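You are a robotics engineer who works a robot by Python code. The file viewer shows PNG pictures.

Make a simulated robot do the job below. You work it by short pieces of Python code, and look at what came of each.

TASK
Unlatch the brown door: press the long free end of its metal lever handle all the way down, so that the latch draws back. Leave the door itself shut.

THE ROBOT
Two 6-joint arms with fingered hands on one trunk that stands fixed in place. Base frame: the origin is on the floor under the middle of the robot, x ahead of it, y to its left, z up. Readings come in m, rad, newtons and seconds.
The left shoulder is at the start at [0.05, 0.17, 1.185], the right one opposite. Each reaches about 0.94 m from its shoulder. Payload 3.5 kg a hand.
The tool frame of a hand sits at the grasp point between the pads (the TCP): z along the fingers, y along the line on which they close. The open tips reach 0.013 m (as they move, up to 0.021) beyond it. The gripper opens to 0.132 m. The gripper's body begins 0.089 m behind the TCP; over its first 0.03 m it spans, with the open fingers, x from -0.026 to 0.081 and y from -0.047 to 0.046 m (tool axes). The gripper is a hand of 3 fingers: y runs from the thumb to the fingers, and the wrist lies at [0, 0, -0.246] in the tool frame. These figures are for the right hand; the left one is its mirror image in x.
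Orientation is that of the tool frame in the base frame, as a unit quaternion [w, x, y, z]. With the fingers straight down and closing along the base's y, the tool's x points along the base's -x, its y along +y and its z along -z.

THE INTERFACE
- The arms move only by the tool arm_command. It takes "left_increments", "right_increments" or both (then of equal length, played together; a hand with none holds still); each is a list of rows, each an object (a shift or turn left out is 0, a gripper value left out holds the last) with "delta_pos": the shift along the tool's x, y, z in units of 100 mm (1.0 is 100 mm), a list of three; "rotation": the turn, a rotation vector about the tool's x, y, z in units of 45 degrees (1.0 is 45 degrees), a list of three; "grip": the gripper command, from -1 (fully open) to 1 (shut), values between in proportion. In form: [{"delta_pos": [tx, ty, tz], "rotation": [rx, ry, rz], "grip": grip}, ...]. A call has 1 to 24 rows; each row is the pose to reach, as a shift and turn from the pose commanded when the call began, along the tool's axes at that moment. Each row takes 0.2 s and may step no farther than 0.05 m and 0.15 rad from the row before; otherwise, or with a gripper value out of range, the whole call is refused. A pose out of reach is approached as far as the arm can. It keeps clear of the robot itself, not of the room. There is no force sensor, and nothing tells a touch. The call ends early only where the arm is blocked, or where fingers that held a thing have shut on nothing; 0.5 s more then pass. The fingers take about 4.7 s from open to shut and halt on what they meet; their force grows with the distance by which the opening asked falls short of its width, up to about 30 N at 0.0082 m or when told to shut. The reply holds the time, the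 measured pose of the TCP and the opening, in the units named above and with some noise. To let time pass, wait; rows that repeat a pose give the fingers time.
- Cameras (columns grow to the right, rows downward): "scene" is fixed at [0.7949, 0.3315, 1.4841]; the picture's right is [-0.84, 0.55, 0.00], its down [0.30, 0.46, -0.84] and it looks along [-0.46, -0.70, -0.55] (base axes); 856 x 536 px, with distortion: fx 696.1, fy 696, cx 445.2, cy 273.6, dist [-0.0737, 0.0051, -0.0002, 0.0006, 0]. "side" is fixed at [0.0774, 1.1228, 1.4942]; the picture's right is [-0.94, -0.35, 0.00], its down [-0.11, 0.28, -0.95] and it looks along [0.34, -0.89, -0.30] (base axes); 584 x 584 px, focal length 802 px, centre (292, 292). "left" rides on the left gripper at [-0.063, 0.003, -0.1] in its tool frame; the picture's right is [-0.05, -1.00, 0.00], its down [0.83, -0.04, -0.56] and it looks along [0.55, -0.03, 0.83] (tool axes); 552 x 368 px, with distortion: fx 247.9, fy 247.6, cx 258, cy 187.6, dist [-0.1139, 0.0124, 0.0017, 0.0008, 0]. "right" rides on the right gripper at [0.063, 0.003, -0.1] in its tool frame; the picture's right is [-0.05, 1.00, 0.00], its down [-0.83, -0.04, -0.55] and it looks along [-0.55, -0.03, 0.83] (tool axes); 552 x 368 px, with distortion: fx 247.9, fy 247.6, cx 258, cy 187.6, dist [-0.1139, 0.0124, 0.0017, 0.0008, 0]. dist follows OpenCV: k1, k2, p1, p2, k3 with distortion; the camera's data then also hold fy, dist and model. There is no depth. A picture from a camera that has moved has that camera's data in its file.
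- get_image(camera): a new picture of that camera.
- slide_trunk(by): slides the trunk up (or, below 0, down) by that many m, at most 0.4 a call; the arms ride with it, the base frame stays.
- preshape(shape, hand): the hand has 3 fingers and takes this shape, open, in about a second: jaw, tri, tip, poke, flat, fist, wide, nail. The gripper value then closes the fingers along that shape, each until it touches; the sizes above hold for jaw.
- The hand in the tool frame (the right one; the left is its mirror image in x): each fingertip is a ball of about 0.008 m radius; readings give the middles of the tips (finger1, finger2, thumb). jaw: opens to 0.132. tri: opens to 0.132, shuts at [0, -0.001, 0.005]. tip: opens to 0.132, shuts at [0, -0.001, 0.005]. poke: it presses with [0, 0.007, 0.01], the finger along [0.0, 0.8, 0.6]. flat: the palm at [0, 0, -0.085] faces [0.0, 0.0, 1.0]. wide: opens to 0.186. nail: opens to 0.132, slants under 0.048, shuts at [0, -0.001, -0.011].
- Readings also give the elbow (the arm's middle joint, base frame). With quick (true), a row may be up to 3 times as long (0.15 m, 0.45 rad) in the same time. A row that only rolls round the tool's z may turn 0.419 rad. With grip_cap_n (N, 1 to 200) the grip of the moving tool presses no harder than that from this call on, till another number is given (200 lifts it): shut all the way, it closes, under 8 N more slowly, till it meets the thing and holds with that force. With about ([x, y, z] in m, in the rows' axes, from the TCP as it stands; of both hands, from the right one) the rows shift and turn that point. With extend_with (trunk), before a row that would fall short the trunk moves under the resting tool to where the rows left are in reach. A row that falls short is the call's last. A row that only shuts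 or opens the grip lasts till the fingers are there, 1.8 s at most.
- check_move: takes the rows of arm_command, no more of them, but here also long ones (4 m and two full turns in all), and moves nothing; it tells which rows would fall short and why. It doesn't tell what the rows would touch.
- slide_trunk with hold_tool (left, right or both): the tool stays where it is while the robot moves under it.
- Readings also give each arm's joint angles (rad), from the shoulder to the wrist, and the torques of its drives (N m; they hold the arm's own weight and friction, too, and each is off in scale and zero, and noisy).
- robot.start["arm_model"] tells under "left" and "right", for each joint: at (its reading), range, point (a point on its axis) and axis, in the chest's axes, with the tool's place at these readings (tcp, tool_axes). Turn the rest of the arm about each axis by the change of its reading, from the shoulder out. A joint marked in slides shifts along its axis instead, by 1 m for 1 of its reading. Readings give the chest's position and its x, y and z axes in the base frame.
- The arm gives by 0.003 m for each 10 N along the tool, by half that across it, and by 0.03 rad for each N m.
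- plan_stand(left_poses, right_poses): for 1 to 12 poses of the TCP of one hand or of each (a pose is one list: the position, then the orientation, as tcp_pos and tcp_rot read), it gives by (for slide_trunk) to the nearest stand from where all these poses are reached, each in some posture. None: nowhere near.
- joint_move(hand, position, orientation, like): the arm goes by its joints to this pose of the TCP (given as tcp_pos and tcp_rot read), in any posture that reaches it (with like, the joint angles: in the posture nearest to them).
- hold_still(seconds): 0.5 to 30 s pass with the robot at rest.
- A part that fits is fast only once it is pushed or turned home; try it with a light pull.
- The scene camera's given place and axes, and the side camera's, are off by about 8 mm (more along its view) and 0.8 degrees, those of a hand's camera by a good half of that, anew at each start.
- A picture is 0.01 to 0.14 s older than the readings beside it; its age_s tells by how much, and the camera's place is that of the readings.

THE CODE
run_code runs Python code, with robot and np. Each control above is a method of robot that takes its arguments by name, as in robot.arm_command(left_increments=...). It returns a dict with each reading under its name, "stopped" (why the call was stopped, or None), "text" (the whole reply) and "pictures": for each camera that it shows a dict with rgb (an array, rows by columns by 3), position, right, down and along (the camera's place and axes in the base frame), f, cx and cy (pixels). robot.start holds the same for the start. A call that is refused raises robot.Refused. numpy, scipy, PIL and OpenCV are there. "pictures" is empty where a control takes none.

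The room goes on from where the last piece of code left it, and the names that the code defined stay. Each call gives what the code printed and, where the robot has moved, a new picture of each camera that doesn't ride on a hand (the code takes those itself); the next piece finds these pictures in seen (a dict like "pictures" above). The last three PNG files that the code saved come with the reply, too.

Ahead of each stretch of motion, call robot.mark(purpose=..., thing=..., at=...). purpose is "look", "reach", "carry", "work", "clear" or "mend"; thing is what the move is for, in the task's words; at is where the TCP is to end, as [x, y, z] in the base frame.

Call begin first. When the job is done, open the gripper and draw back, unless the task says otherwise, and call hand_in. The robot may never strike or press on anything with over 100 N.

Request:
begin()

```text
The code runs in /workdir/runs/start0.
time_s: 0.0
left_tcp_pos: [0.5578, 0.0091, 1.1168]
left_tcp_rot: [0.0, 0.0, 1.0, 0.0]
left_finger_gap: 0.1319
left_shape: jaw
left_fingertips: [[-0.0121, 0.0742, 0.0052], [0.0127, 0.0741, 0.005], [0.0, -0.075, 0.0046]]
left_joint angles: [-0.305, 1.899, 0.0, 0.141, 0.0, -1.899, 1.876]
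left_joint torques: [-0.8, 11.84, -0.45, 8.59, -0.08, -0.03, 0.03]
left_elbow: [0.4668, 0.0405, 1.3345]
right_tcp_pos: [0.6815, -0.169, 1.0789]
right_tcp_rot: [-0.001, 0.0, 1.0, 0.001]
right_finger_gap: 0.1319
right_shape: jaw
right_fingertips: [[0.0126, 0.0736, 0.005], [-0.0122, 0.0739, 0.005], [-0.0004, -0.0751, 0.0039]]
right_joint angles: [0.0, 1.792, 0.0, 0.227, 0.0, -1.792, -1.571]
right_joint torques: [0.05, 14.97, -1.0, 4.6, 0.0, 0.02, -0.02]
right_elbow: [0.5838, -0.1706, 1.3039]
trunk travel left (down, up): [-0.67, 0.04]
chest position: [0.0009, -0.0001, 1.1834]
chest axes: [[1.0, 0.0, -0.0003], [0.0, 1.0, 0.0002], [0.0003, -0.0002, 1.0]]
at 0 s; pictures: scene, side
```

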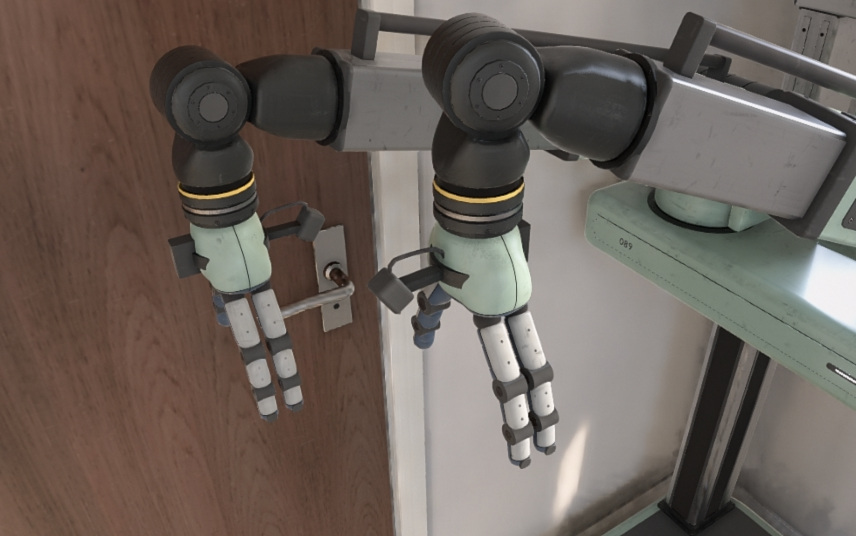

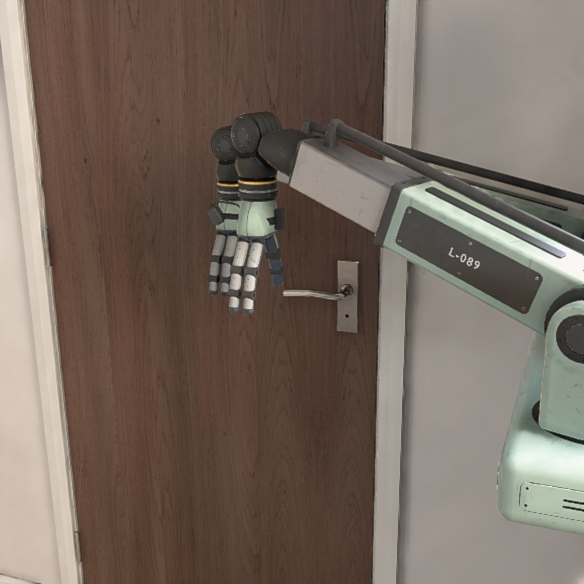

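```python
from PIL import Image
import cv2, json
print(robot.start.keys())
print(json.dumps(robot.start["arm_model"], default=lambda o: np.array(o).tolist()))
P={}
for c in ["scene","side","left","right"]:
    r=robot.get_image(camera=c)
    P[c]=r["pictures"][c]
    print(c,{k:(np.round(v,4).tolist() if not isinstance(v,str) else v) for k,v in P[c].items() if k!='rgb'})
def crop(p,box,s,name):
    im=Image.fromarray(np.asarray(p['rgb']).astype(np.uint8)).crop(box)
    im=im.resize((im.width*s,im.height*s),Image.BICUBIC); im.save(name)
crop(P['scene'],(260,210,380,345),7,'a.png')
crop(P['side'],(270,245,390,345),8,'b.png')
Image.fromarray(np.hstack([P['left']['rgb'],P['right']['rgb']])).save('c.png')
```

```text
dict_keys(['stopped', 'text', 'time_s', 'left_tcp_pos', 'left_tcp_rot', 'left_finger_gap', 'left_shape', 'left_fingertips', 'left_joint angles', 'left_joint torques', 'left_elbow', 'right_tcp_pos', 'right_tcp_rot', 'right_finger_gap', 'right_shape', 'right_fingertips', 'right_joint angles', 'right_joint torques', 'right_elbow', 'trunk travel left (down, up)', 'chest position', 'chest axes', 'pictures', 'arm_model'])
{"left": {"at": [-0.30526, 1.89822, 0.00017, 0.14224, 0.0, -1.89822, 1.87605], "range": [[-1.8675, 1.8675], [0.66323, 2.40855], [0.0, 0.0], [0.0, 0.27925], [-2.86234, 2.86234], [-2.00713, 2.00713], [-3.00197, 3.00197]], "point": [[0.0497, 0.1702, -0.1293], [0.0497, 0.1702, 0.0007], [0.3206, 0.0849, 0.0973], [0.467, 0.0388, 0.1495], [0.467, 0.0388, 0.1495], [0.5573, 0.0103, 0.1817], [0.5573, 0.0103, 0.1167]], "axis": [[-0.0003, 0.0002, 1.0], [-0.3005, -0.9538, 0.0001], [0.0, 0.0, 0.0], [0.903, -0.2845, 0.322], [-0.903, 0.2845, -0.322], [-0.3005, -0.9538, 0.0001], [-0.0004, 0.0002, 1.0]], "slides": [false, false, false, true, false, false, false], "tcp":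 [0.5574, 0.0103, -0.0647], "tool_axes": [[-1.0, 0.0, -0.0004], [0.0, 1.0, -0.0002], [0.0004, -0.0002, -1.0]]}, "right": {"at": [0.0, 1.79158, 0.0, 0.22777, 0.0, -1.79158, -1.5708], "range": [[-1.8675, 1.8675], [0.66323, 2.40855], [0.0, 0.0], [0.0, 0.27925], [-2.86234, 2.86234], [-2.00713, 2.00713], [-3.00197, 3.00197]], "point": [[0.0497, -0.1698, -0.1293], [0.0497, -0.1698, 0.0007], [0.3424, -0.1698, 0.0665], [0.5841, -0.1698, 0.1209], [0.5841, -0.1698, 0.1209], [0.6817, -0.1698, 0.1428], [0.6817, -0.1698, 0.0778]], "axis": [[0.0003, -0.0002, -1.0], [0.0, -1.0, 0.0002], [0.0, 0.0, 0.0], [0.9757, 0.0, 0.2193], [0.9757, 0.0, 0.2193], [0.0, -1.0, 0.0002], [0.0003, -0.0002, -1.0]], "slides": [false, false, false, true, false, false, false], "tcp": [0.6817, -0.1698, -0.1036], "tool_axes": [[-1.0, 0.0001, -0.0003], [0.0001, 1.0, -0.0002], [0.0003, -0.0002, -1.0]]}}
scene {'position': [0.7949, 0.3315, 1.4841], 'right': [-0.8365, 0.5479, 0.0], 'down': [0.2988, 0.4562, -0.8382], 'along': [-0.4593, -0.7012, -0.5453], 'f': 696.1, 'cx': 445.2, 'cy': 273.6, 'fy': 696.0, 'dist': [-0.0737, 0.0051, -0.0002, 0.0006, 0.0], 'model': 'radial', 'age_s': 0.051}
side {'position': [0.0774, 1.1228, 1.4942], 'right': [-0.9362, -0.3515, 0.0], 'down': [-0.1056, 0.2812, -0.9538], 'along': [0.3353, -0.893, -0.3004], 'f': 802.3, 'cx': 292.0, 'cy': 292.0, 'age_s': 0.027}
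left {'position': [0.6216, 0.0115, 1.2198], 'right': [0.0501, -0.9988, -0.0012], 'down': [-0.8299, -0.0424, 0.5563], 'along': [-0.5557, -0.0269, -0.831], 'f': 247.9, 'cx': 258.0, 'cy': 187.6, 'fy': 247.6, 'dist': [-0.1139, 0.0124, 0.0017, 0.0008, 0.0], 'model': 'radial', 'age_s': 0.031}
right {'position': [0.6205, -0.167, 1.1796], 'right': [0.0513, 0.9986, 0.0003], 'down': [0.8303, -0.0428, 0.5557], 'along': [0.555, -0.0283, -0.8314], 'f': 247.9, 'cx': 258.0, 'cy': 187.6, 'fy': 247.6, 'dist': [-0.1139, 0.0124, 0.0017, 0.0008, 0.0], 'model': 'radial', 'age_s': 0.037}
at 0 s; pictures: a.png, b.png, c.png
```

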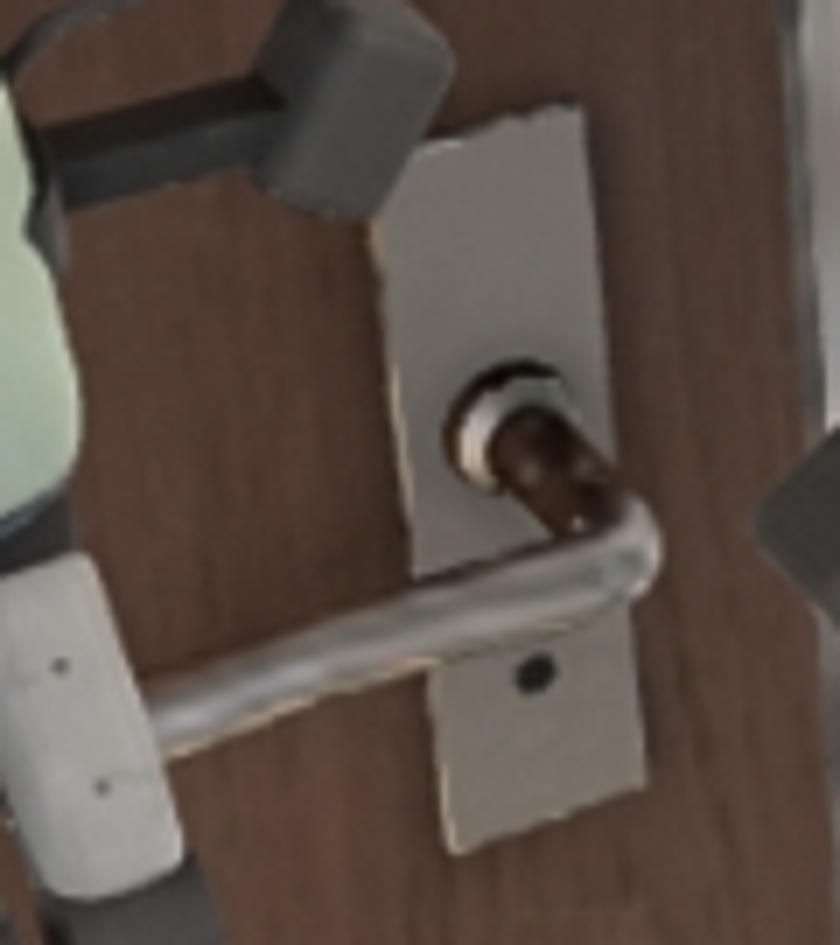

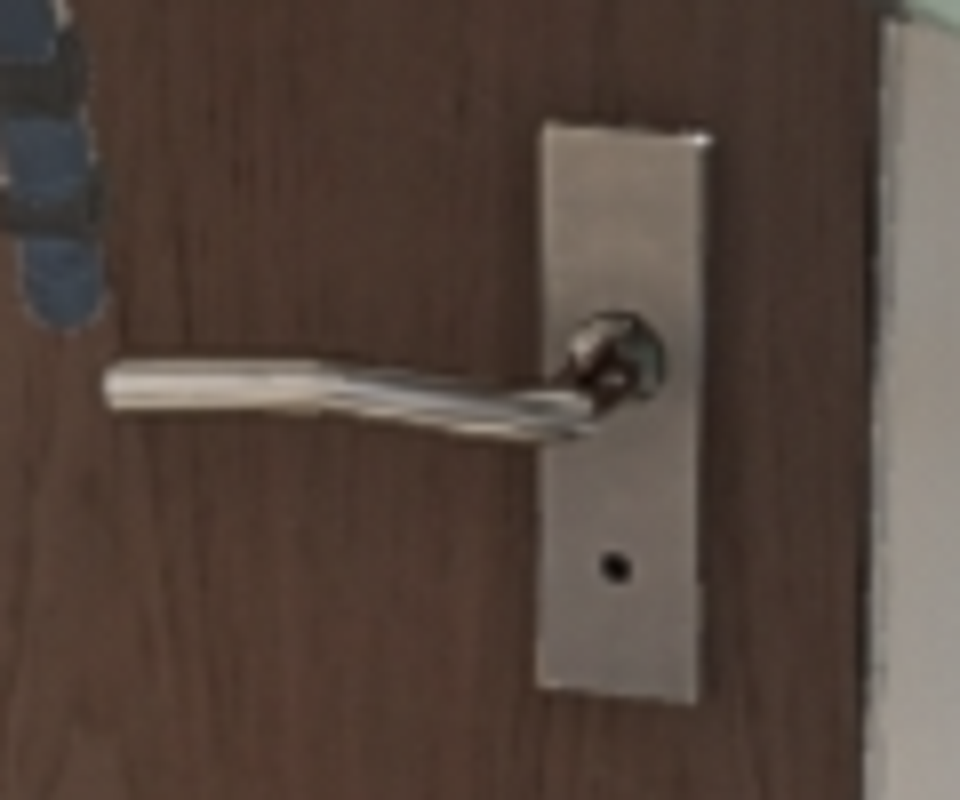

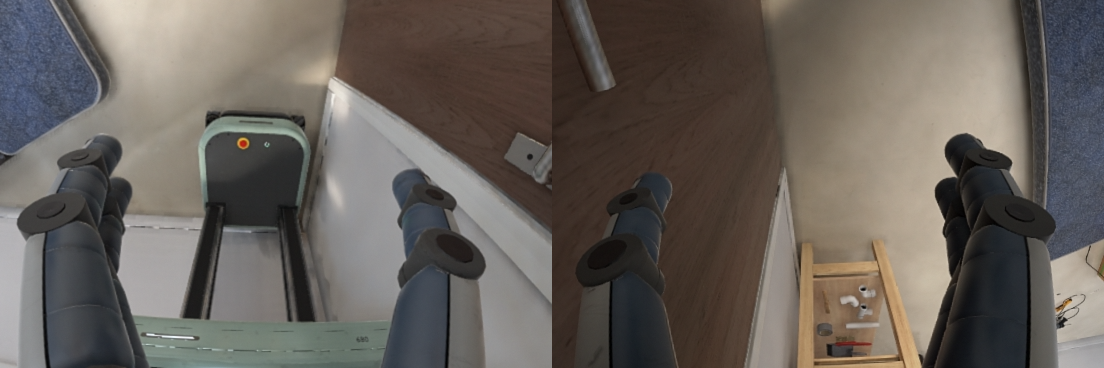

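```python
def Kd(p):
    K=np.array([[p['f'],0,p['cx']],[0,p.get('fy',p['f']),p['cy']],[0,0,1.]])
    return K,np.array(p.get('dist',[0,0,0,0,0]),float)
def ray(p,uv):
    K,d=Kd(p)
    x=cv2.undistortPointsIter(np.array([[uv]],float),K,d,None,None,(3,100,1e-9))[0,0]
    v=x[0]*np.array(p['right'])+x[1]*np.array(p['down'])+np.array(p['along'])
    return np.array(p['position']),v/np.linalg.norm(v)
def proj(p,X):
    K,d=Kd(p)
    R=np.array([p['right'],p['down'],p['along']])
    Xc=(np.atleast_2d(X)-np.array(p['position']))@R.T
    return cv2.projectPoints(Xc,np.zeros(3),np.zeros(3),K,d)[0][:,0]
def tri(obs):
    A=np.zeros((3,3));b=np.zeros(3);rs=[]
    for p,uv in obs:
        o,v=ray(p,uv);M=np.eye(3)-np.outer(v,v);A+=M;b+=M@o;rs.append((o,M))
    X=np.linalg.solve(A,b)
    return X,[round(float(np.linalg.norm(M@(X-o))),4) for o,M in rs]
sc=lambda u,v:(P['scene'],(260+u/7-.5,210+v/7-.5))
sd=lambda u,v:(P['side'],(270+u/8-.5,245+v/8-.5))
for n,o in dict(key=[sc(535,675),sd(615,567)],tr=[sc(582,103),sd(710,132)],bl=[sc(450,855),sd(537,686)],br=[sc(647,785),sd(697,703)],rose=[sc(507,425),sd(618,355)],elb=[sc(625,550),sd(565,415)],
   tip=[sd(106,385),(P['right'],(52,86))],key3=[sc(535,675),sd(615,567),(P['left'],(529.5,156))],key2=[sc(535,675),(P['left'],(529.5,156))]).items():
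    print(n,*tri(o))
for c,uvs in dict(right=[(762-552,0),(772-552,90),(783-552,165)],left=[(346,0),(335,75)]).items():
    for uv in uvs:
        o,v=ray(P[c],uv);print(c,uv,o-v*o[2]/v[2])
crop(P['right'],(0,0,140,140),6,'a.png');crop(P['left'],(472,110,552,210),9,'b.png')
for h in ['left','right']:
    for t in robot.start[h+'_fingertips']:
        X=np.array(robot.start[h+'_tcp_pos'])+np.array(t)*[-1,1,-1]
        print(h,X,proj(P['scene'],X),proj(P['side'],X),proj(P[h],X))
```

```text
key [ 0.51415861 -0.35414936  0.96094295] [0.0002, 0.0002]
tr [ 0.4933407 -0.3559275  1.0753839] [0.0011, 0.0011]
bl [ 0.53440348 -0.35561503  0.92613431] [0.0007, 0.0007]
br [ 0.49269854 -0.35661248  0.92580941] [0.0002, 0.0002]
rose [ 0.51462947 -0.35338684  1.01687006] [0.0003, 0.0003]
elb [ 0.51414317 -0.308122    1.01511074] [0.0001, 0.0001]
tip [ 0.63923189 -0.31836121  1.00556342] [0.0007, 0.0007]
key3 [ 0.51597487 -0.35824421  0.95969463] [0.0033, 0.0006, 0.0038]
key2 [ 0.53498686 -0.30313345  1.00011724] [0.0, 0.0]
right (210, 0) [ 0.4923952 -0.353275   0.       ]
right (220, 90) [ 0.85719019 -0.35446943  0.        ]
right (231, 165) [ 1.25336284 -0.34543338  0.        ]
left (346, 0) [ 0.76843991 -0.34662703  0.        ]
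left (335, 75) [ 0.45760657 -0.35491526  0.        ]
left [0.5699 0.0833 1.1116] [[520.4113854  463.24197259]] [[228.46210252 305.68336645]] [[108.21587521 146.75505719]]
left [0.5451 0.0832 1.1118] [[547.78771913 448.1729187 ]] [[243.56917018 307.38237392]] [[120.18891706 188.41136323]]
left [ 0.5578 -0.0659  1.1122] [[422.34898241 343.78510391]] [[272.84902478 279.61695737]] [[397.70995356 180.92749745]]
right [ 0.6689 -0.0954  1.0739] [[292.27198078 406.21243712]] [[220.67608414 289.64946047]] [[412.5867501 142.693567 ]]
right [ 0.6937 -0.0951  1.0739] [[264.52921902 417.78853255]] [[207.90707333 288.23126543]] [[400.46337655 185.79758941]]
right [ 0.6819 -0.2441  1.075 ] [[220.62966963 320.92697175]] [[247.73971205 266.9487357 ]] [[115.47245666 180.33685851]]
at 0 s; pictures: a.png, b.png
```

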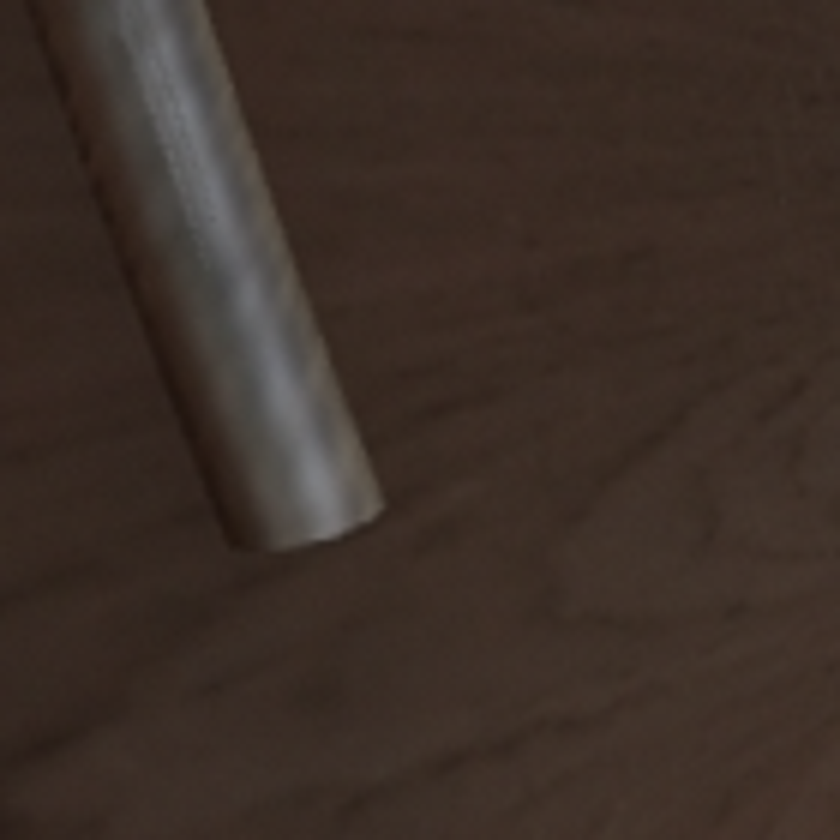

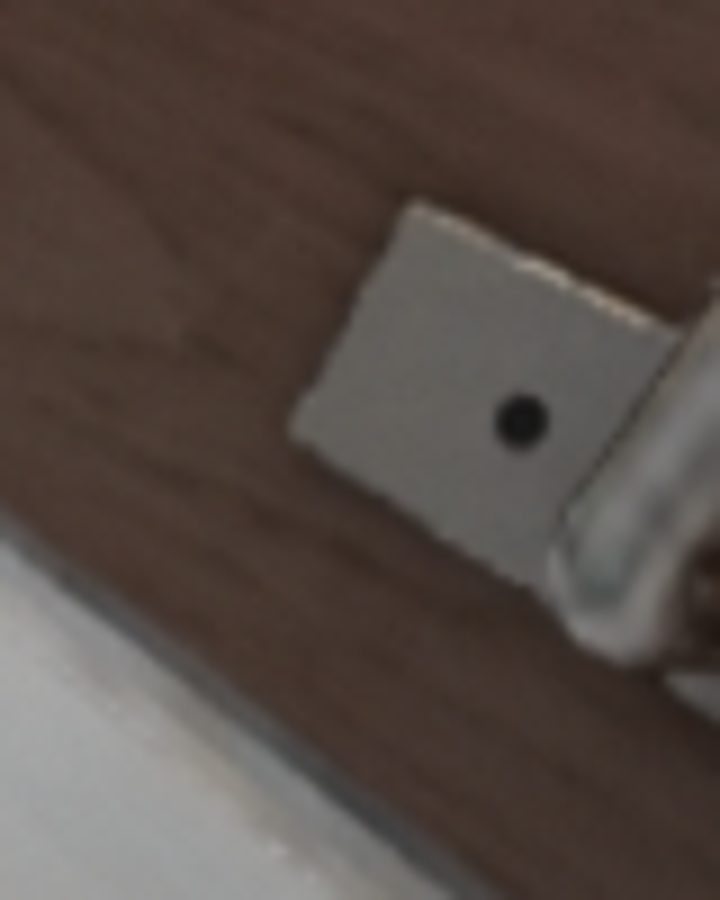

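```python
def cropim(p,box,s,g=1.0):
    a=(255*(np.asarray(p['rgb'])/255.)**g).astype(np.uint8)
    im=Image.fromarray(a).crop(box)
    return np.array(im.resize((im.width*s,im.height*s),Image.BICUBIC))
Image.fromarray(np.hstack([cropim(P['right'],(60,120,160,230),6,.5),cropim(P['right'],(360,120,460,230),6,.5)])).save('a.png')
Image.fromarray(cropim(P['side'],(195,250,305,325),10,.7)).save('b.png')
Image.fromarray(cropim(P['scene'],(200,290,580,480),4,.7)).save('c.png')
```

```text
at 0 s; pictures: a.png, b.png, c.png
```

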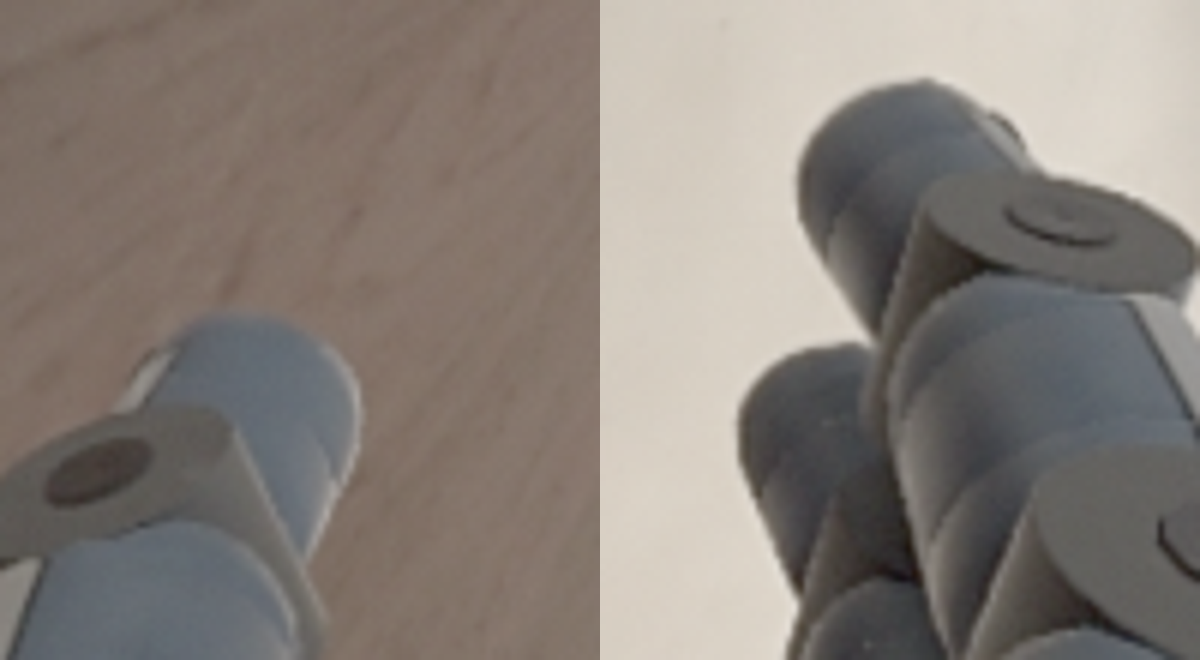

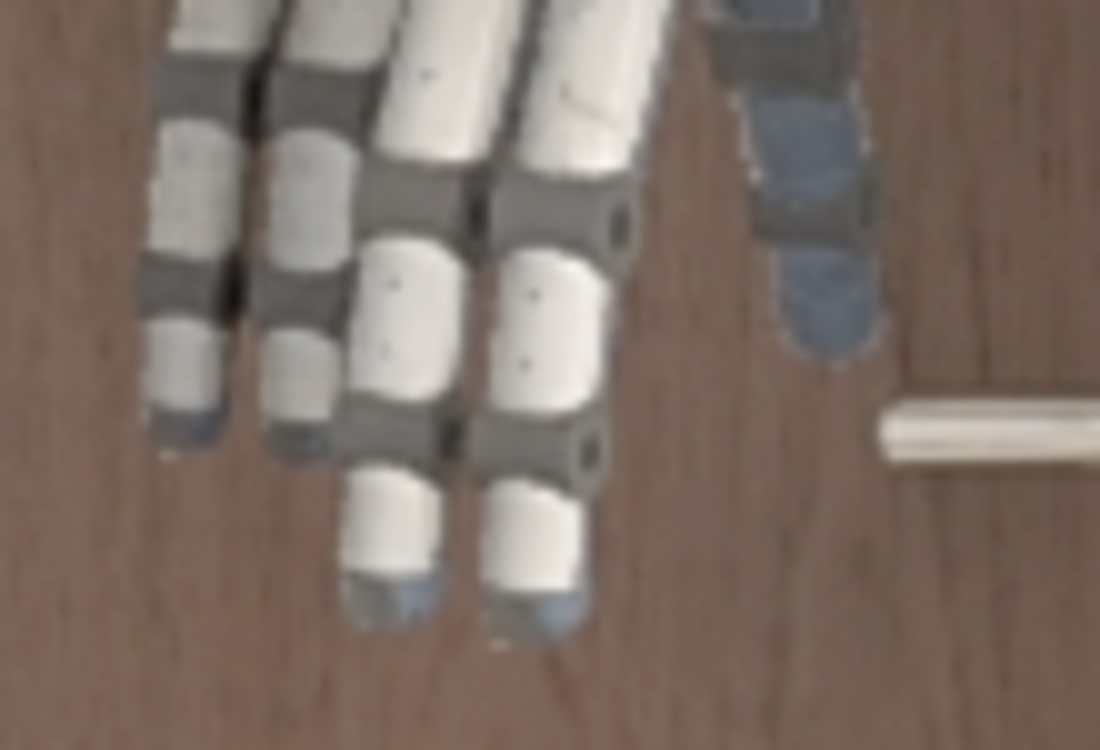

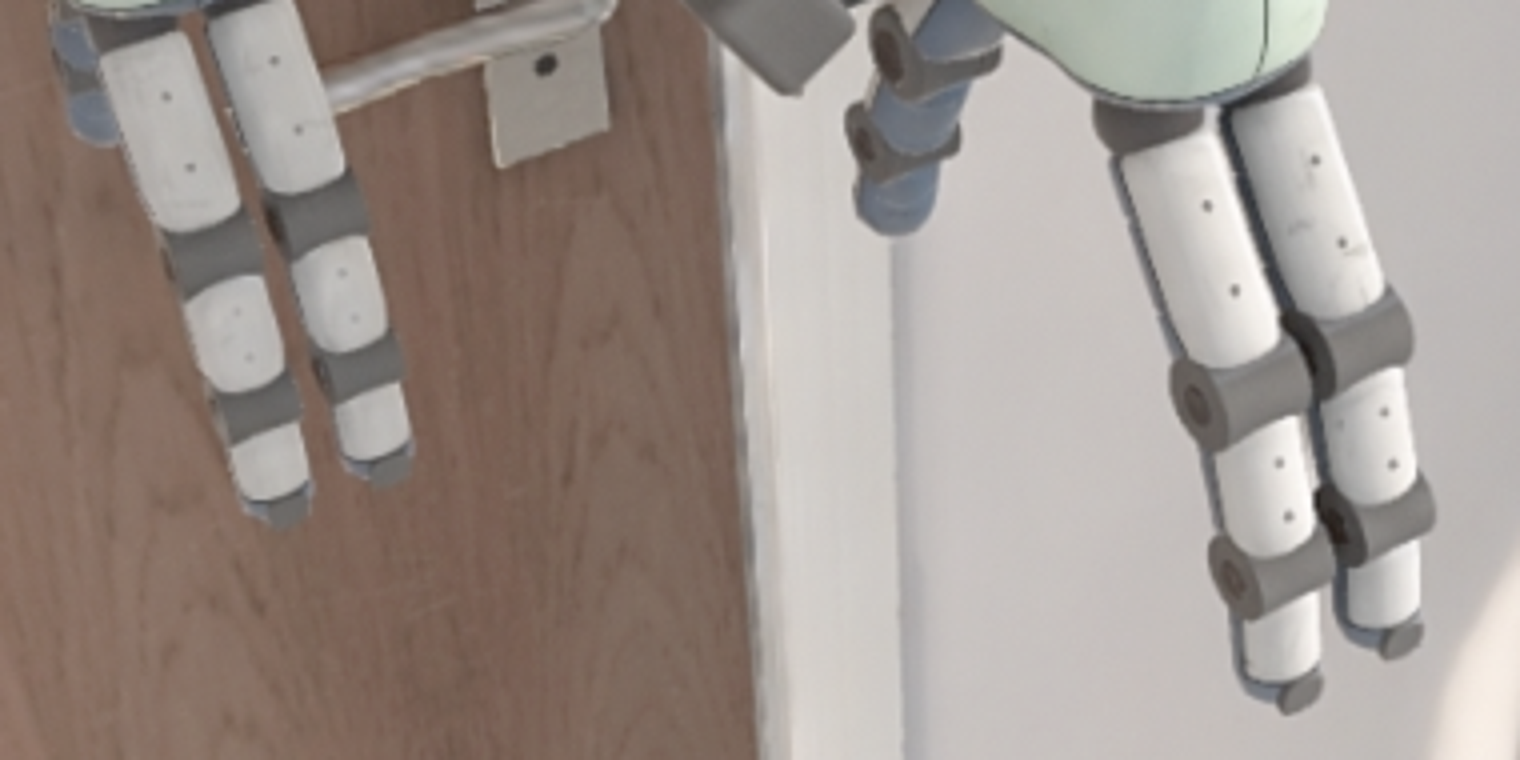

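```python
from scipy.spatial.transform import Rotation as Rot, Slerp
from scipy.optimize import least_squares
def q2R(q): return Rot.from_quat([q[1],q[2],q[3],q[0]])
def R2q(R): q=R.as_quat(); return [q[3],q[0],q[1],q[2]]
def tips(r,h): return np.array(r[h+'_tcp_pos'])+q2R(r[h+'_tcp_rot']).apply(np.array(r[h+'_fingertips']))
def adj(p,d):
    R=np.array([p['right'],p['down'],p['along']]).T
    q=dict(p);q['position']=np.array(p['position'])+R@d[:3]
    R2=R@Rot.from_rotvec(d[3:]).as_matrix()
    q['right'],q['down'],q['along']=R2.T
    return q
px=lambda x0,y0,s,u,v:(x0+u/s-.5,y0+v/s-.5)
TL=tips(robot.start,'left');TR=tips(robot.start,'right')
known=[('right',P['right'],TR[2],px(60,120,6,258,415)),('right',P['right'],TR[0],px(360,120,6,305,190)),('right',P['right'],TR[1],px(360,120,6,235,440)),
('side',P['side'],TL[0],px(195,250,10,391,584)),('side',P['side'],TL[1],px(195,250,10,535,597)),('side',P['side'],TL[2],px(195,250,10,830,315)),('side',P['side'],TR[0],px(195,250,10,303,422)),('side',P['side'],TR[1],px(195,250,10,184,410)),
('scene',P['scene'],TL[0],px(200,290,4,1277,663)),('scene',P['scene'],TL[1],px(200,290,4,1378,610)),('scene',P['scene'],TL[2],px(200,290,4,895,198)),('scene',P['scene'],TR[0],px(200,290,4,376,450)),('scene',P['scene'],TR[1],px(200,290,4,276,490)),('scene',P['scene'],TR[2],px(200,290,4,100,115)),
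('left',P['left'],TL[0],(104,152)),('left',P['left'],TL[1],(116,193)),('left',P['left'],TL[2],(409.5,186))]
S=lambda u,v:('scene',P['scene'],px(260,210,7,u,v)); D=lambda u,v:('side',P['side'],px(270,245,8,u,v)); L=lambda u,v:('left',P['left'],px(472,110,9,u,v))
free=dict(key=[S(535,675),D(615,567),L(522,422)],tr=[S(582,103),D(710,132)],bl=[S(452,855),D(537,686),L(412,203)],br=[S(647,785),D(697,703),L(288,432)],rose=[S(507,425),D(618,355)],elb=[S(618,548),D(565,415),L(625,595)],
 tip=[D(108,385),('right',P['right'],px(0,0,6,308,522))])
cams=['scene','side','left','right']
def BA():
    names=list(free)
    x0=np.concatenate([np.zeros(24)]+[tri([(p,uv) for c,p,uv in free[n]])[0] for n in names])
    def res(x):
        d={c:x[6*i:6*i+6] for i,c in enumerate(cams)};o=[]
        for c in cams:
            s=1 if c in('scene','side') else .55
            o+=list(d[c]/(s*np.array([.006,.006,.01,.01,.01,.01])))
        for c,p,X,uv in known: o+=list((proj(adj(p,d[c]),X)[0]-uv)/(0.8 if c=='side' else 1.5))
        for i,n in enumerate(names):
            for c,p,uv in free[n]: o+=list((proj(adj(p,d[c]),x[24+3*i:27+3*i])[0]-uv)/(0.6 if c in('side','scene') else 1.2))
        return np.array(o)
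    s=least_squares(res,x0,x_scale=0.01)
    C=np.sqrt(np.diag(np.linalg.inv(s.jac.T@s.jac)))
    print('rms',np.sqrt(np.mean(s.fun**2)))
    d={c:s.x[6*i:6*i+6] for i,c in enumerate(cams)}
    for c in cams: print(c,d[c].round(4))
    X={n:s.x[24+3*i:27+3*i] for i,n in enumerate(names)}
    for i,n in enumerate(names): print(n,X[n].round(4),C[24+3*i:27+3*i].round(4))
    return d,X
dc,X=BA()
def onplane(p,uv,ax,val):
    o,v=ray(p,uv);return o+v*(val-o[ax])/v[ax]
for uv in [(320,386),(200,385),(450,402)]:
    print(onplane(adj(P['side'],dc['side']),px(270,245,8,*uv),1,X['elb'][1]))
for z in [1.008,1.012,1.016]:
    print(onplane(adj(P['right'],dc['right']),px(0,0,6,117,0),2,z))
```

```text
rms 0.5105097832463805
scene [ 0.001   0.0006 -0.0118 -0.0026 -0.001   0.0009]
side [-0.0038 -0.0012  0.0021  0.0009 -0.0027  0.0091]
left [-0.0023 -0.0028  0.0067 -0.0008  0.0017  0.0039]
right [ 0.0036 -0.0042  0.0049 -0.0005  0.0043 -0.0003]
key [ 0.5204 -0.3444  0.9651] [0.0013 0.0036 0.0025]
tr [ 0.4991 -0.3474  1.0782] [0.0013 0.0035 0.0022]
bl [ 0.5406 -0.3451  0.9311] [0.0013 0.0036 0.0026]
br [ 0.4995 -0.3464  0.93  ] [0.0014 0.0037 0.0027]
rose [ 0.5206 -0.3444  1.0204] [0.0013 0.0035 0.0023]
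elb [ 0.5206 -0.301   1.0184] [0.0012 0.0031 0.0021]
tip [ 0.6386 -0.301   1.0143] [0.0011 0.0028 0.0024]
[ 0.5838728  -0.30098749  1.01916627]
[ 0.61544961 -0.30098749  1.01621213]
[ 0.5501649  -0.30098749  1.01849318]
[ 0.58331885 -0.30800291  1.008     ]
[ 0.58420644 -0.30449983  1.012     ]
[ 0.58509402 -0.30099676  1.016     ]
at 0 s; pictures: none, as the robot has not moved
```

```python
def avg(n=6):
    rs=[robot.get_image(camera='right') for _ in range(n)]
    o={k:np.mean([r[k] for r in rs],0) for k in ['right_tcp_pos','right_joint torques','right_fingertips','right_joint angles','chest position']}
    o['right_tcp_rot']=R2q(Rot.concatenate([q2R(r['right_tcp_rot']) for r in rs]).mean())
    o['sd']=np.std([r['right_joint torques'] for r in rs],0)
    return o
r=robot.get_image(camera='right');print(r.keys())
try:
    a0=avg();print(a0)
except Exception as e: print(e)
piv=np.array([0.5206,-0.301,1.0195]); c0=np.array([0.098,0,-0.0035])
G=np.array([0,-0.0005,0.0156]); Rdown=q2R([0,0,1,0])
def pose(th,up=0,tilt=13):
    R=Rot.from_euler('y',5+0.62*th,degrees=True)*Rot.from_euler('x',-tilt,degrees=True)*Rdown
    c=piv+Rot.from_euler('y',th,degrees=True).apply(c0)
    return c-R.apply(G+[0,0,up]),R
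cmd=[np.array(robot.start['right_tcp_pos']),Rdown]
def rows(ps,grip=None):
    o=[]
    for p,R in ps:
        d={'delta_pos':(cmd[1].inv().apply(p-cmd[0])/0.1).tolist(),'rotation':((cmd[1].inv()*R).as_rotvec()/(np.pi/4)).tolist()}
        if grip is not None:d['grip']=grip
        o.append(d)
    return o
ps=[pose(0,0.025)]+[pose(t) for t in range(0,71,10)]
for p,R in ps: print(p.round(3),R.apply([0,0,1]).round(2),(p+R.apply([0,0,-.246])).round(3))
print(robot.check_move(right_increments=rows(ps,1))['text'])
```

```text
dict_keys(['stopped', 'text', 'taken', 'pictures'])
'right_tcp_pos'
[ 0.622 -0.291  1.055] [-0.08 -0.22 -0.97] [ 0.643 -0.236  1.294]
[ 0.62  -0.297  1.031] [-0.08 -0.22 -0.97] [ 0.641 -0.242  1.27 ]
[ 0.619 -0.297  1.014] [-0.19 -0.22 -0.96] [ 0.666 -0.242  1.249]
[ 0.616 -0.297  0.997] [-0.29 -0.22 -0.93] [ 0.688 -0.242  1.226]
[ 0.61  -0.297  0.981] [-0.39 -0.22 -0.89] [ 0.706 -0.242  1.201]
[ 0.601 -0.297  0.967] [-0.48 -0.22 -0.85] [ 0.72  -0.242  1.175]
[ 0.59  -0.297  0.954] [-0.57 -0.22 -0.79] [ 0.731 -0.242  1.148]
[ 0.577 -0.297  0.944] [-0.65 -0.22 -0.72] [ 0.738 -0.242  1.122]
[ 0.562 -0.297  0.936] [-0.73 -0.22 -0.65] [ 0.741 -0.242  1.095]
right hand would fall short: row 6, 7, 8, 9 (row 6: joint 5 at its end (1 is at the shoulder); short by 0.003 m and 0.035 rad; no clear posture reaches the last pose from here; it does with the tool turned by [0.087, -0.506, 0.07] rad about the base axes; with extend_with the robot looks for a place from which the rows are in reach)
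right fingertips at the last pose, as now bent (base frame): [[0.539, -0.227, 0.932], [0.554, -0.227, 0.914], [0.572, -0.372, 0.946]]
at 0 s; pictures: scene, side
```

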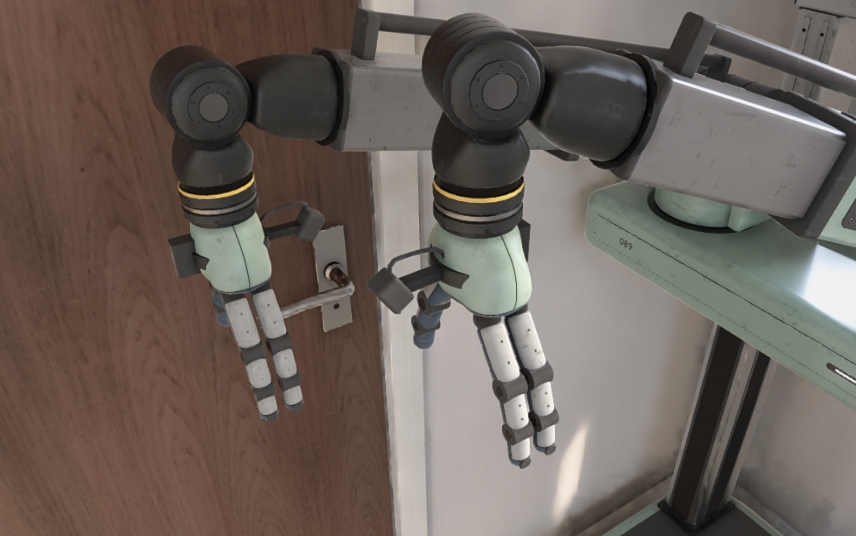

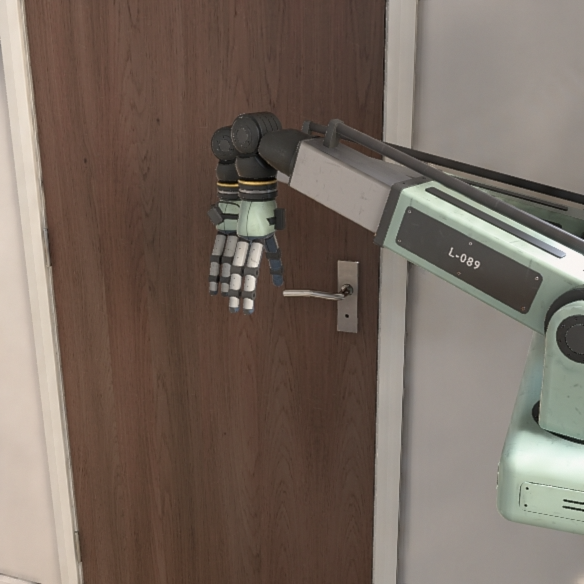

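```python
M=np.array([0.006,-0.0005,0.0045])
c0=np.array([0.097,0.0025,-0.0033+0.009])
def pose(th,up=0,tilt=13):
    R=Rot.from_euler('y',-3+0.48*th,degrees=True)*Rot.from_euler('x',-tilt,degrees=True)*Rot.from_euler('z',-35,degrees=True)*Rdown
    c=piv+Rot.from_euler('y',th,degrees=True).apply(c0)
    return c-R.apply(M+[0,0,up]),R
ps=[pose(0,0.03)]+[pose(t) for t in range(0,71,10)]
for p,R in ps: print(p.round(3),R.apply([0,0,1]).round(2),(p+R.apply([0,0,-.246])).round(3))
print(robot.check_move(right_increments=rows(ps,1))['text'])
p1,R1=pose(0,0.03)
N=22;sl=Slerp([0,1],Rot.concatenate([cmd[1],R1]))
app=[]
for i in range(1,N+1):
    t=i/N;s=t*t*(3-2*t)
    p=cmd[0]+(p1-cmd[0])*np.array([s,s,s**3]);app.append((p,sl(s)))
    op=max(0,1-(i*.2-.3)/4.7)
    if i%3==0: print(i,(p+sl(s).apply([0,-.018-.066*op,.008])).round(3),(p+sl(s).apply([0,-.046-.035*op,-.045])).round(3))
print(robot.check_move(right_increments=rows(app,1))['text'])
```

```text
[ 0.621 -0.294  1.06 ] [ 0.05 -0.22 -0.97] [ 0.608 -0.238  1.299]
[ 0.623 -0.3    1.031] [ 0.05 -0.22 -0.97] [ 0.61  -0.245  1.27 ]
[ 0.622 -0.3    1.013] [-0.03 -0.22 -0.97] [ 0.63  -0.245  1.253]
[ 0.619 -0.3    0.996] [-0.11 -0.22 -0.97] [ 0.647 -0.245  1.234]
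[ 0.614 -0.3    0.98 ] [-0.19 -0.22 -0.96] [ 0.661 -0.245  1.215]
[ 0.605 -0.3    0.965] [-0.27 -0.22 -0.94] [ 0.672 -0.245  1.195]
[ 0.594 -0.3    0.952] [-0.35 -0.22 -0.91] [ 0.68  -0.245  1.175]
[ 0.581 -0.3    0.941] [-0.42 -0.22 -0.88] [ 0.685 -0.245  1.156]
[ 0.566 -0.3    0.932] [-0.5  -0.22 -0.84] [ 0.688 -0.245  1.138]
every row is in reach
right fingertips at the last pose, as now bent (base frame): [[0.585, -0.237, 0.9], [0.603, -0.25, 0.892], [0.535, -0.362, 0.964]]
3 [ 0.676 -0.255  1.072] [ 0.676 -0.254  1.125]
6 [ 0.663 -0.263  1.073] [ 0.661 -0.264  1.126]
9 [ 0.646 -0.276  1.074] [ 0.642 -0.279  1.128]
12 [ 0.629 -0.292  1.073] [ 0.623 -0.295  1.127]
15 [ 0.615 -0.306  1.068] [ 0.605 -0.31   1.123]
18 [ 0.606 -0.316  1.062] [ 0.594 -0.32   1.116]
21 [ 0.605 -0.318  1.057] [ 0.589 -0.324  1.112]
every row is in reach
right fingertips at the last pose, as now bent (base frame): [[0.655, -0.23, 1.043], [0.675, -0.244, 1.047], [0.578, -0.355, 1.069]]
at 0 s; pictures: scene, side
```

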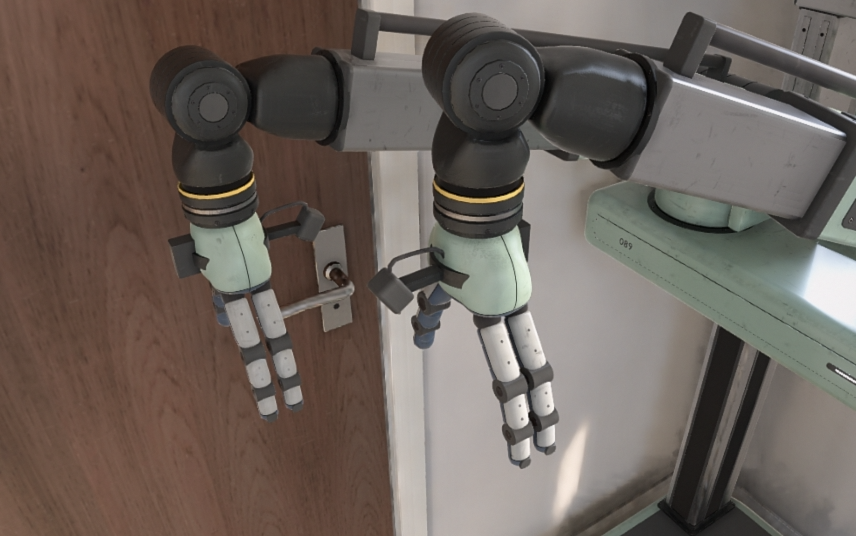

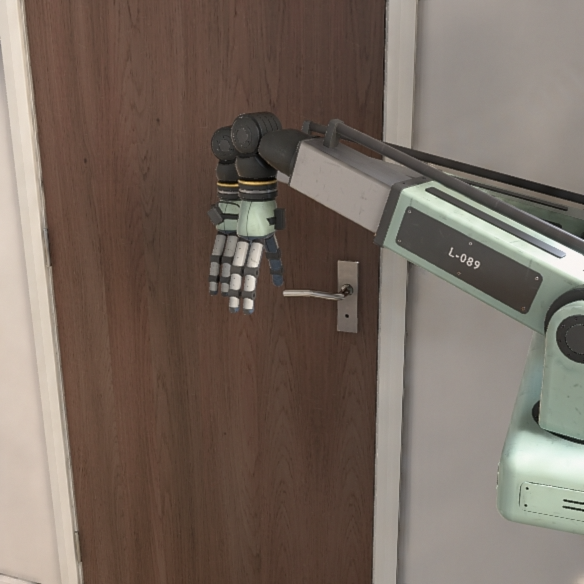

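```python
log=[]
def go(ps,grip=None):
    r=robot.arm_command(right_increments=rows(ps,grip))
    cmd[0],cmd[1]=ps[-1]
    log.append((ps[-1],r))
    print('stopped',r['stopped'],'t',r['time_s'])
    print('cmd',cmd[0].round(4),'err',(np.array(r['right_tcp_pos'])-cmd[0]).round(4),'rot err',(q2R(r['right_tcp_rot'])*cmd[1].inv()).as_rotvec().round(3))
    for k in ['right_finger_gap','right_fingertips','right_joint angles','right_joint torques','chest position']:print(k,r[k])
    print(tips(r,'right').round(4))
    return r
robot.mark(purpose='reach',thing='long free end of the lever handle',at=p1.tolist())
r1=go(app,1)
P1={c:robot.get_image(camera=c)['pictures'][c] for c in cams}
Image.fromarray(cropim(P1['right'],(0,0,552,368),2,.7)).save('a.png')
Image.fromarray(cropim(P1['side'],(255,225,385,345),8,.7)).save('b.png')
Image.fromarray(cropim(P1['scene'],(220,230,380,360),7,.7)).save('c.png')
```

```text
stopped None t 5.8
cmd [ 0.621  -0.2937  1.0597] err [ 0.0004 -0.0011  0.0021] rot err [-0.003 -0.003  0.004]
right_finger_gap 0.0
right_fingertips [[0.0123, -0.0004, 0.0033], [-0.0113, -0.0004, 0.0033], [-0.0001, -0.0026, 0.0021]]
right_joint angles [0.124, 1.777, 0.0, 0.154, -0.22, -1.689, -1.115]
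right_joint torques [-0.29, 13.01, -0.97, 4.57, -0.21, 0.1, -0.01]
chest position [0.0008, -0.0002, 1.1834]
[[ 0.6114 -0.289   1.0565]
 [ 0.6305 -0.3021  1.0606]
 [ 0.6201 -0.2974  1.0602]]
at 6 s; pictures: scene, side, a.png, b.png, c.png
```

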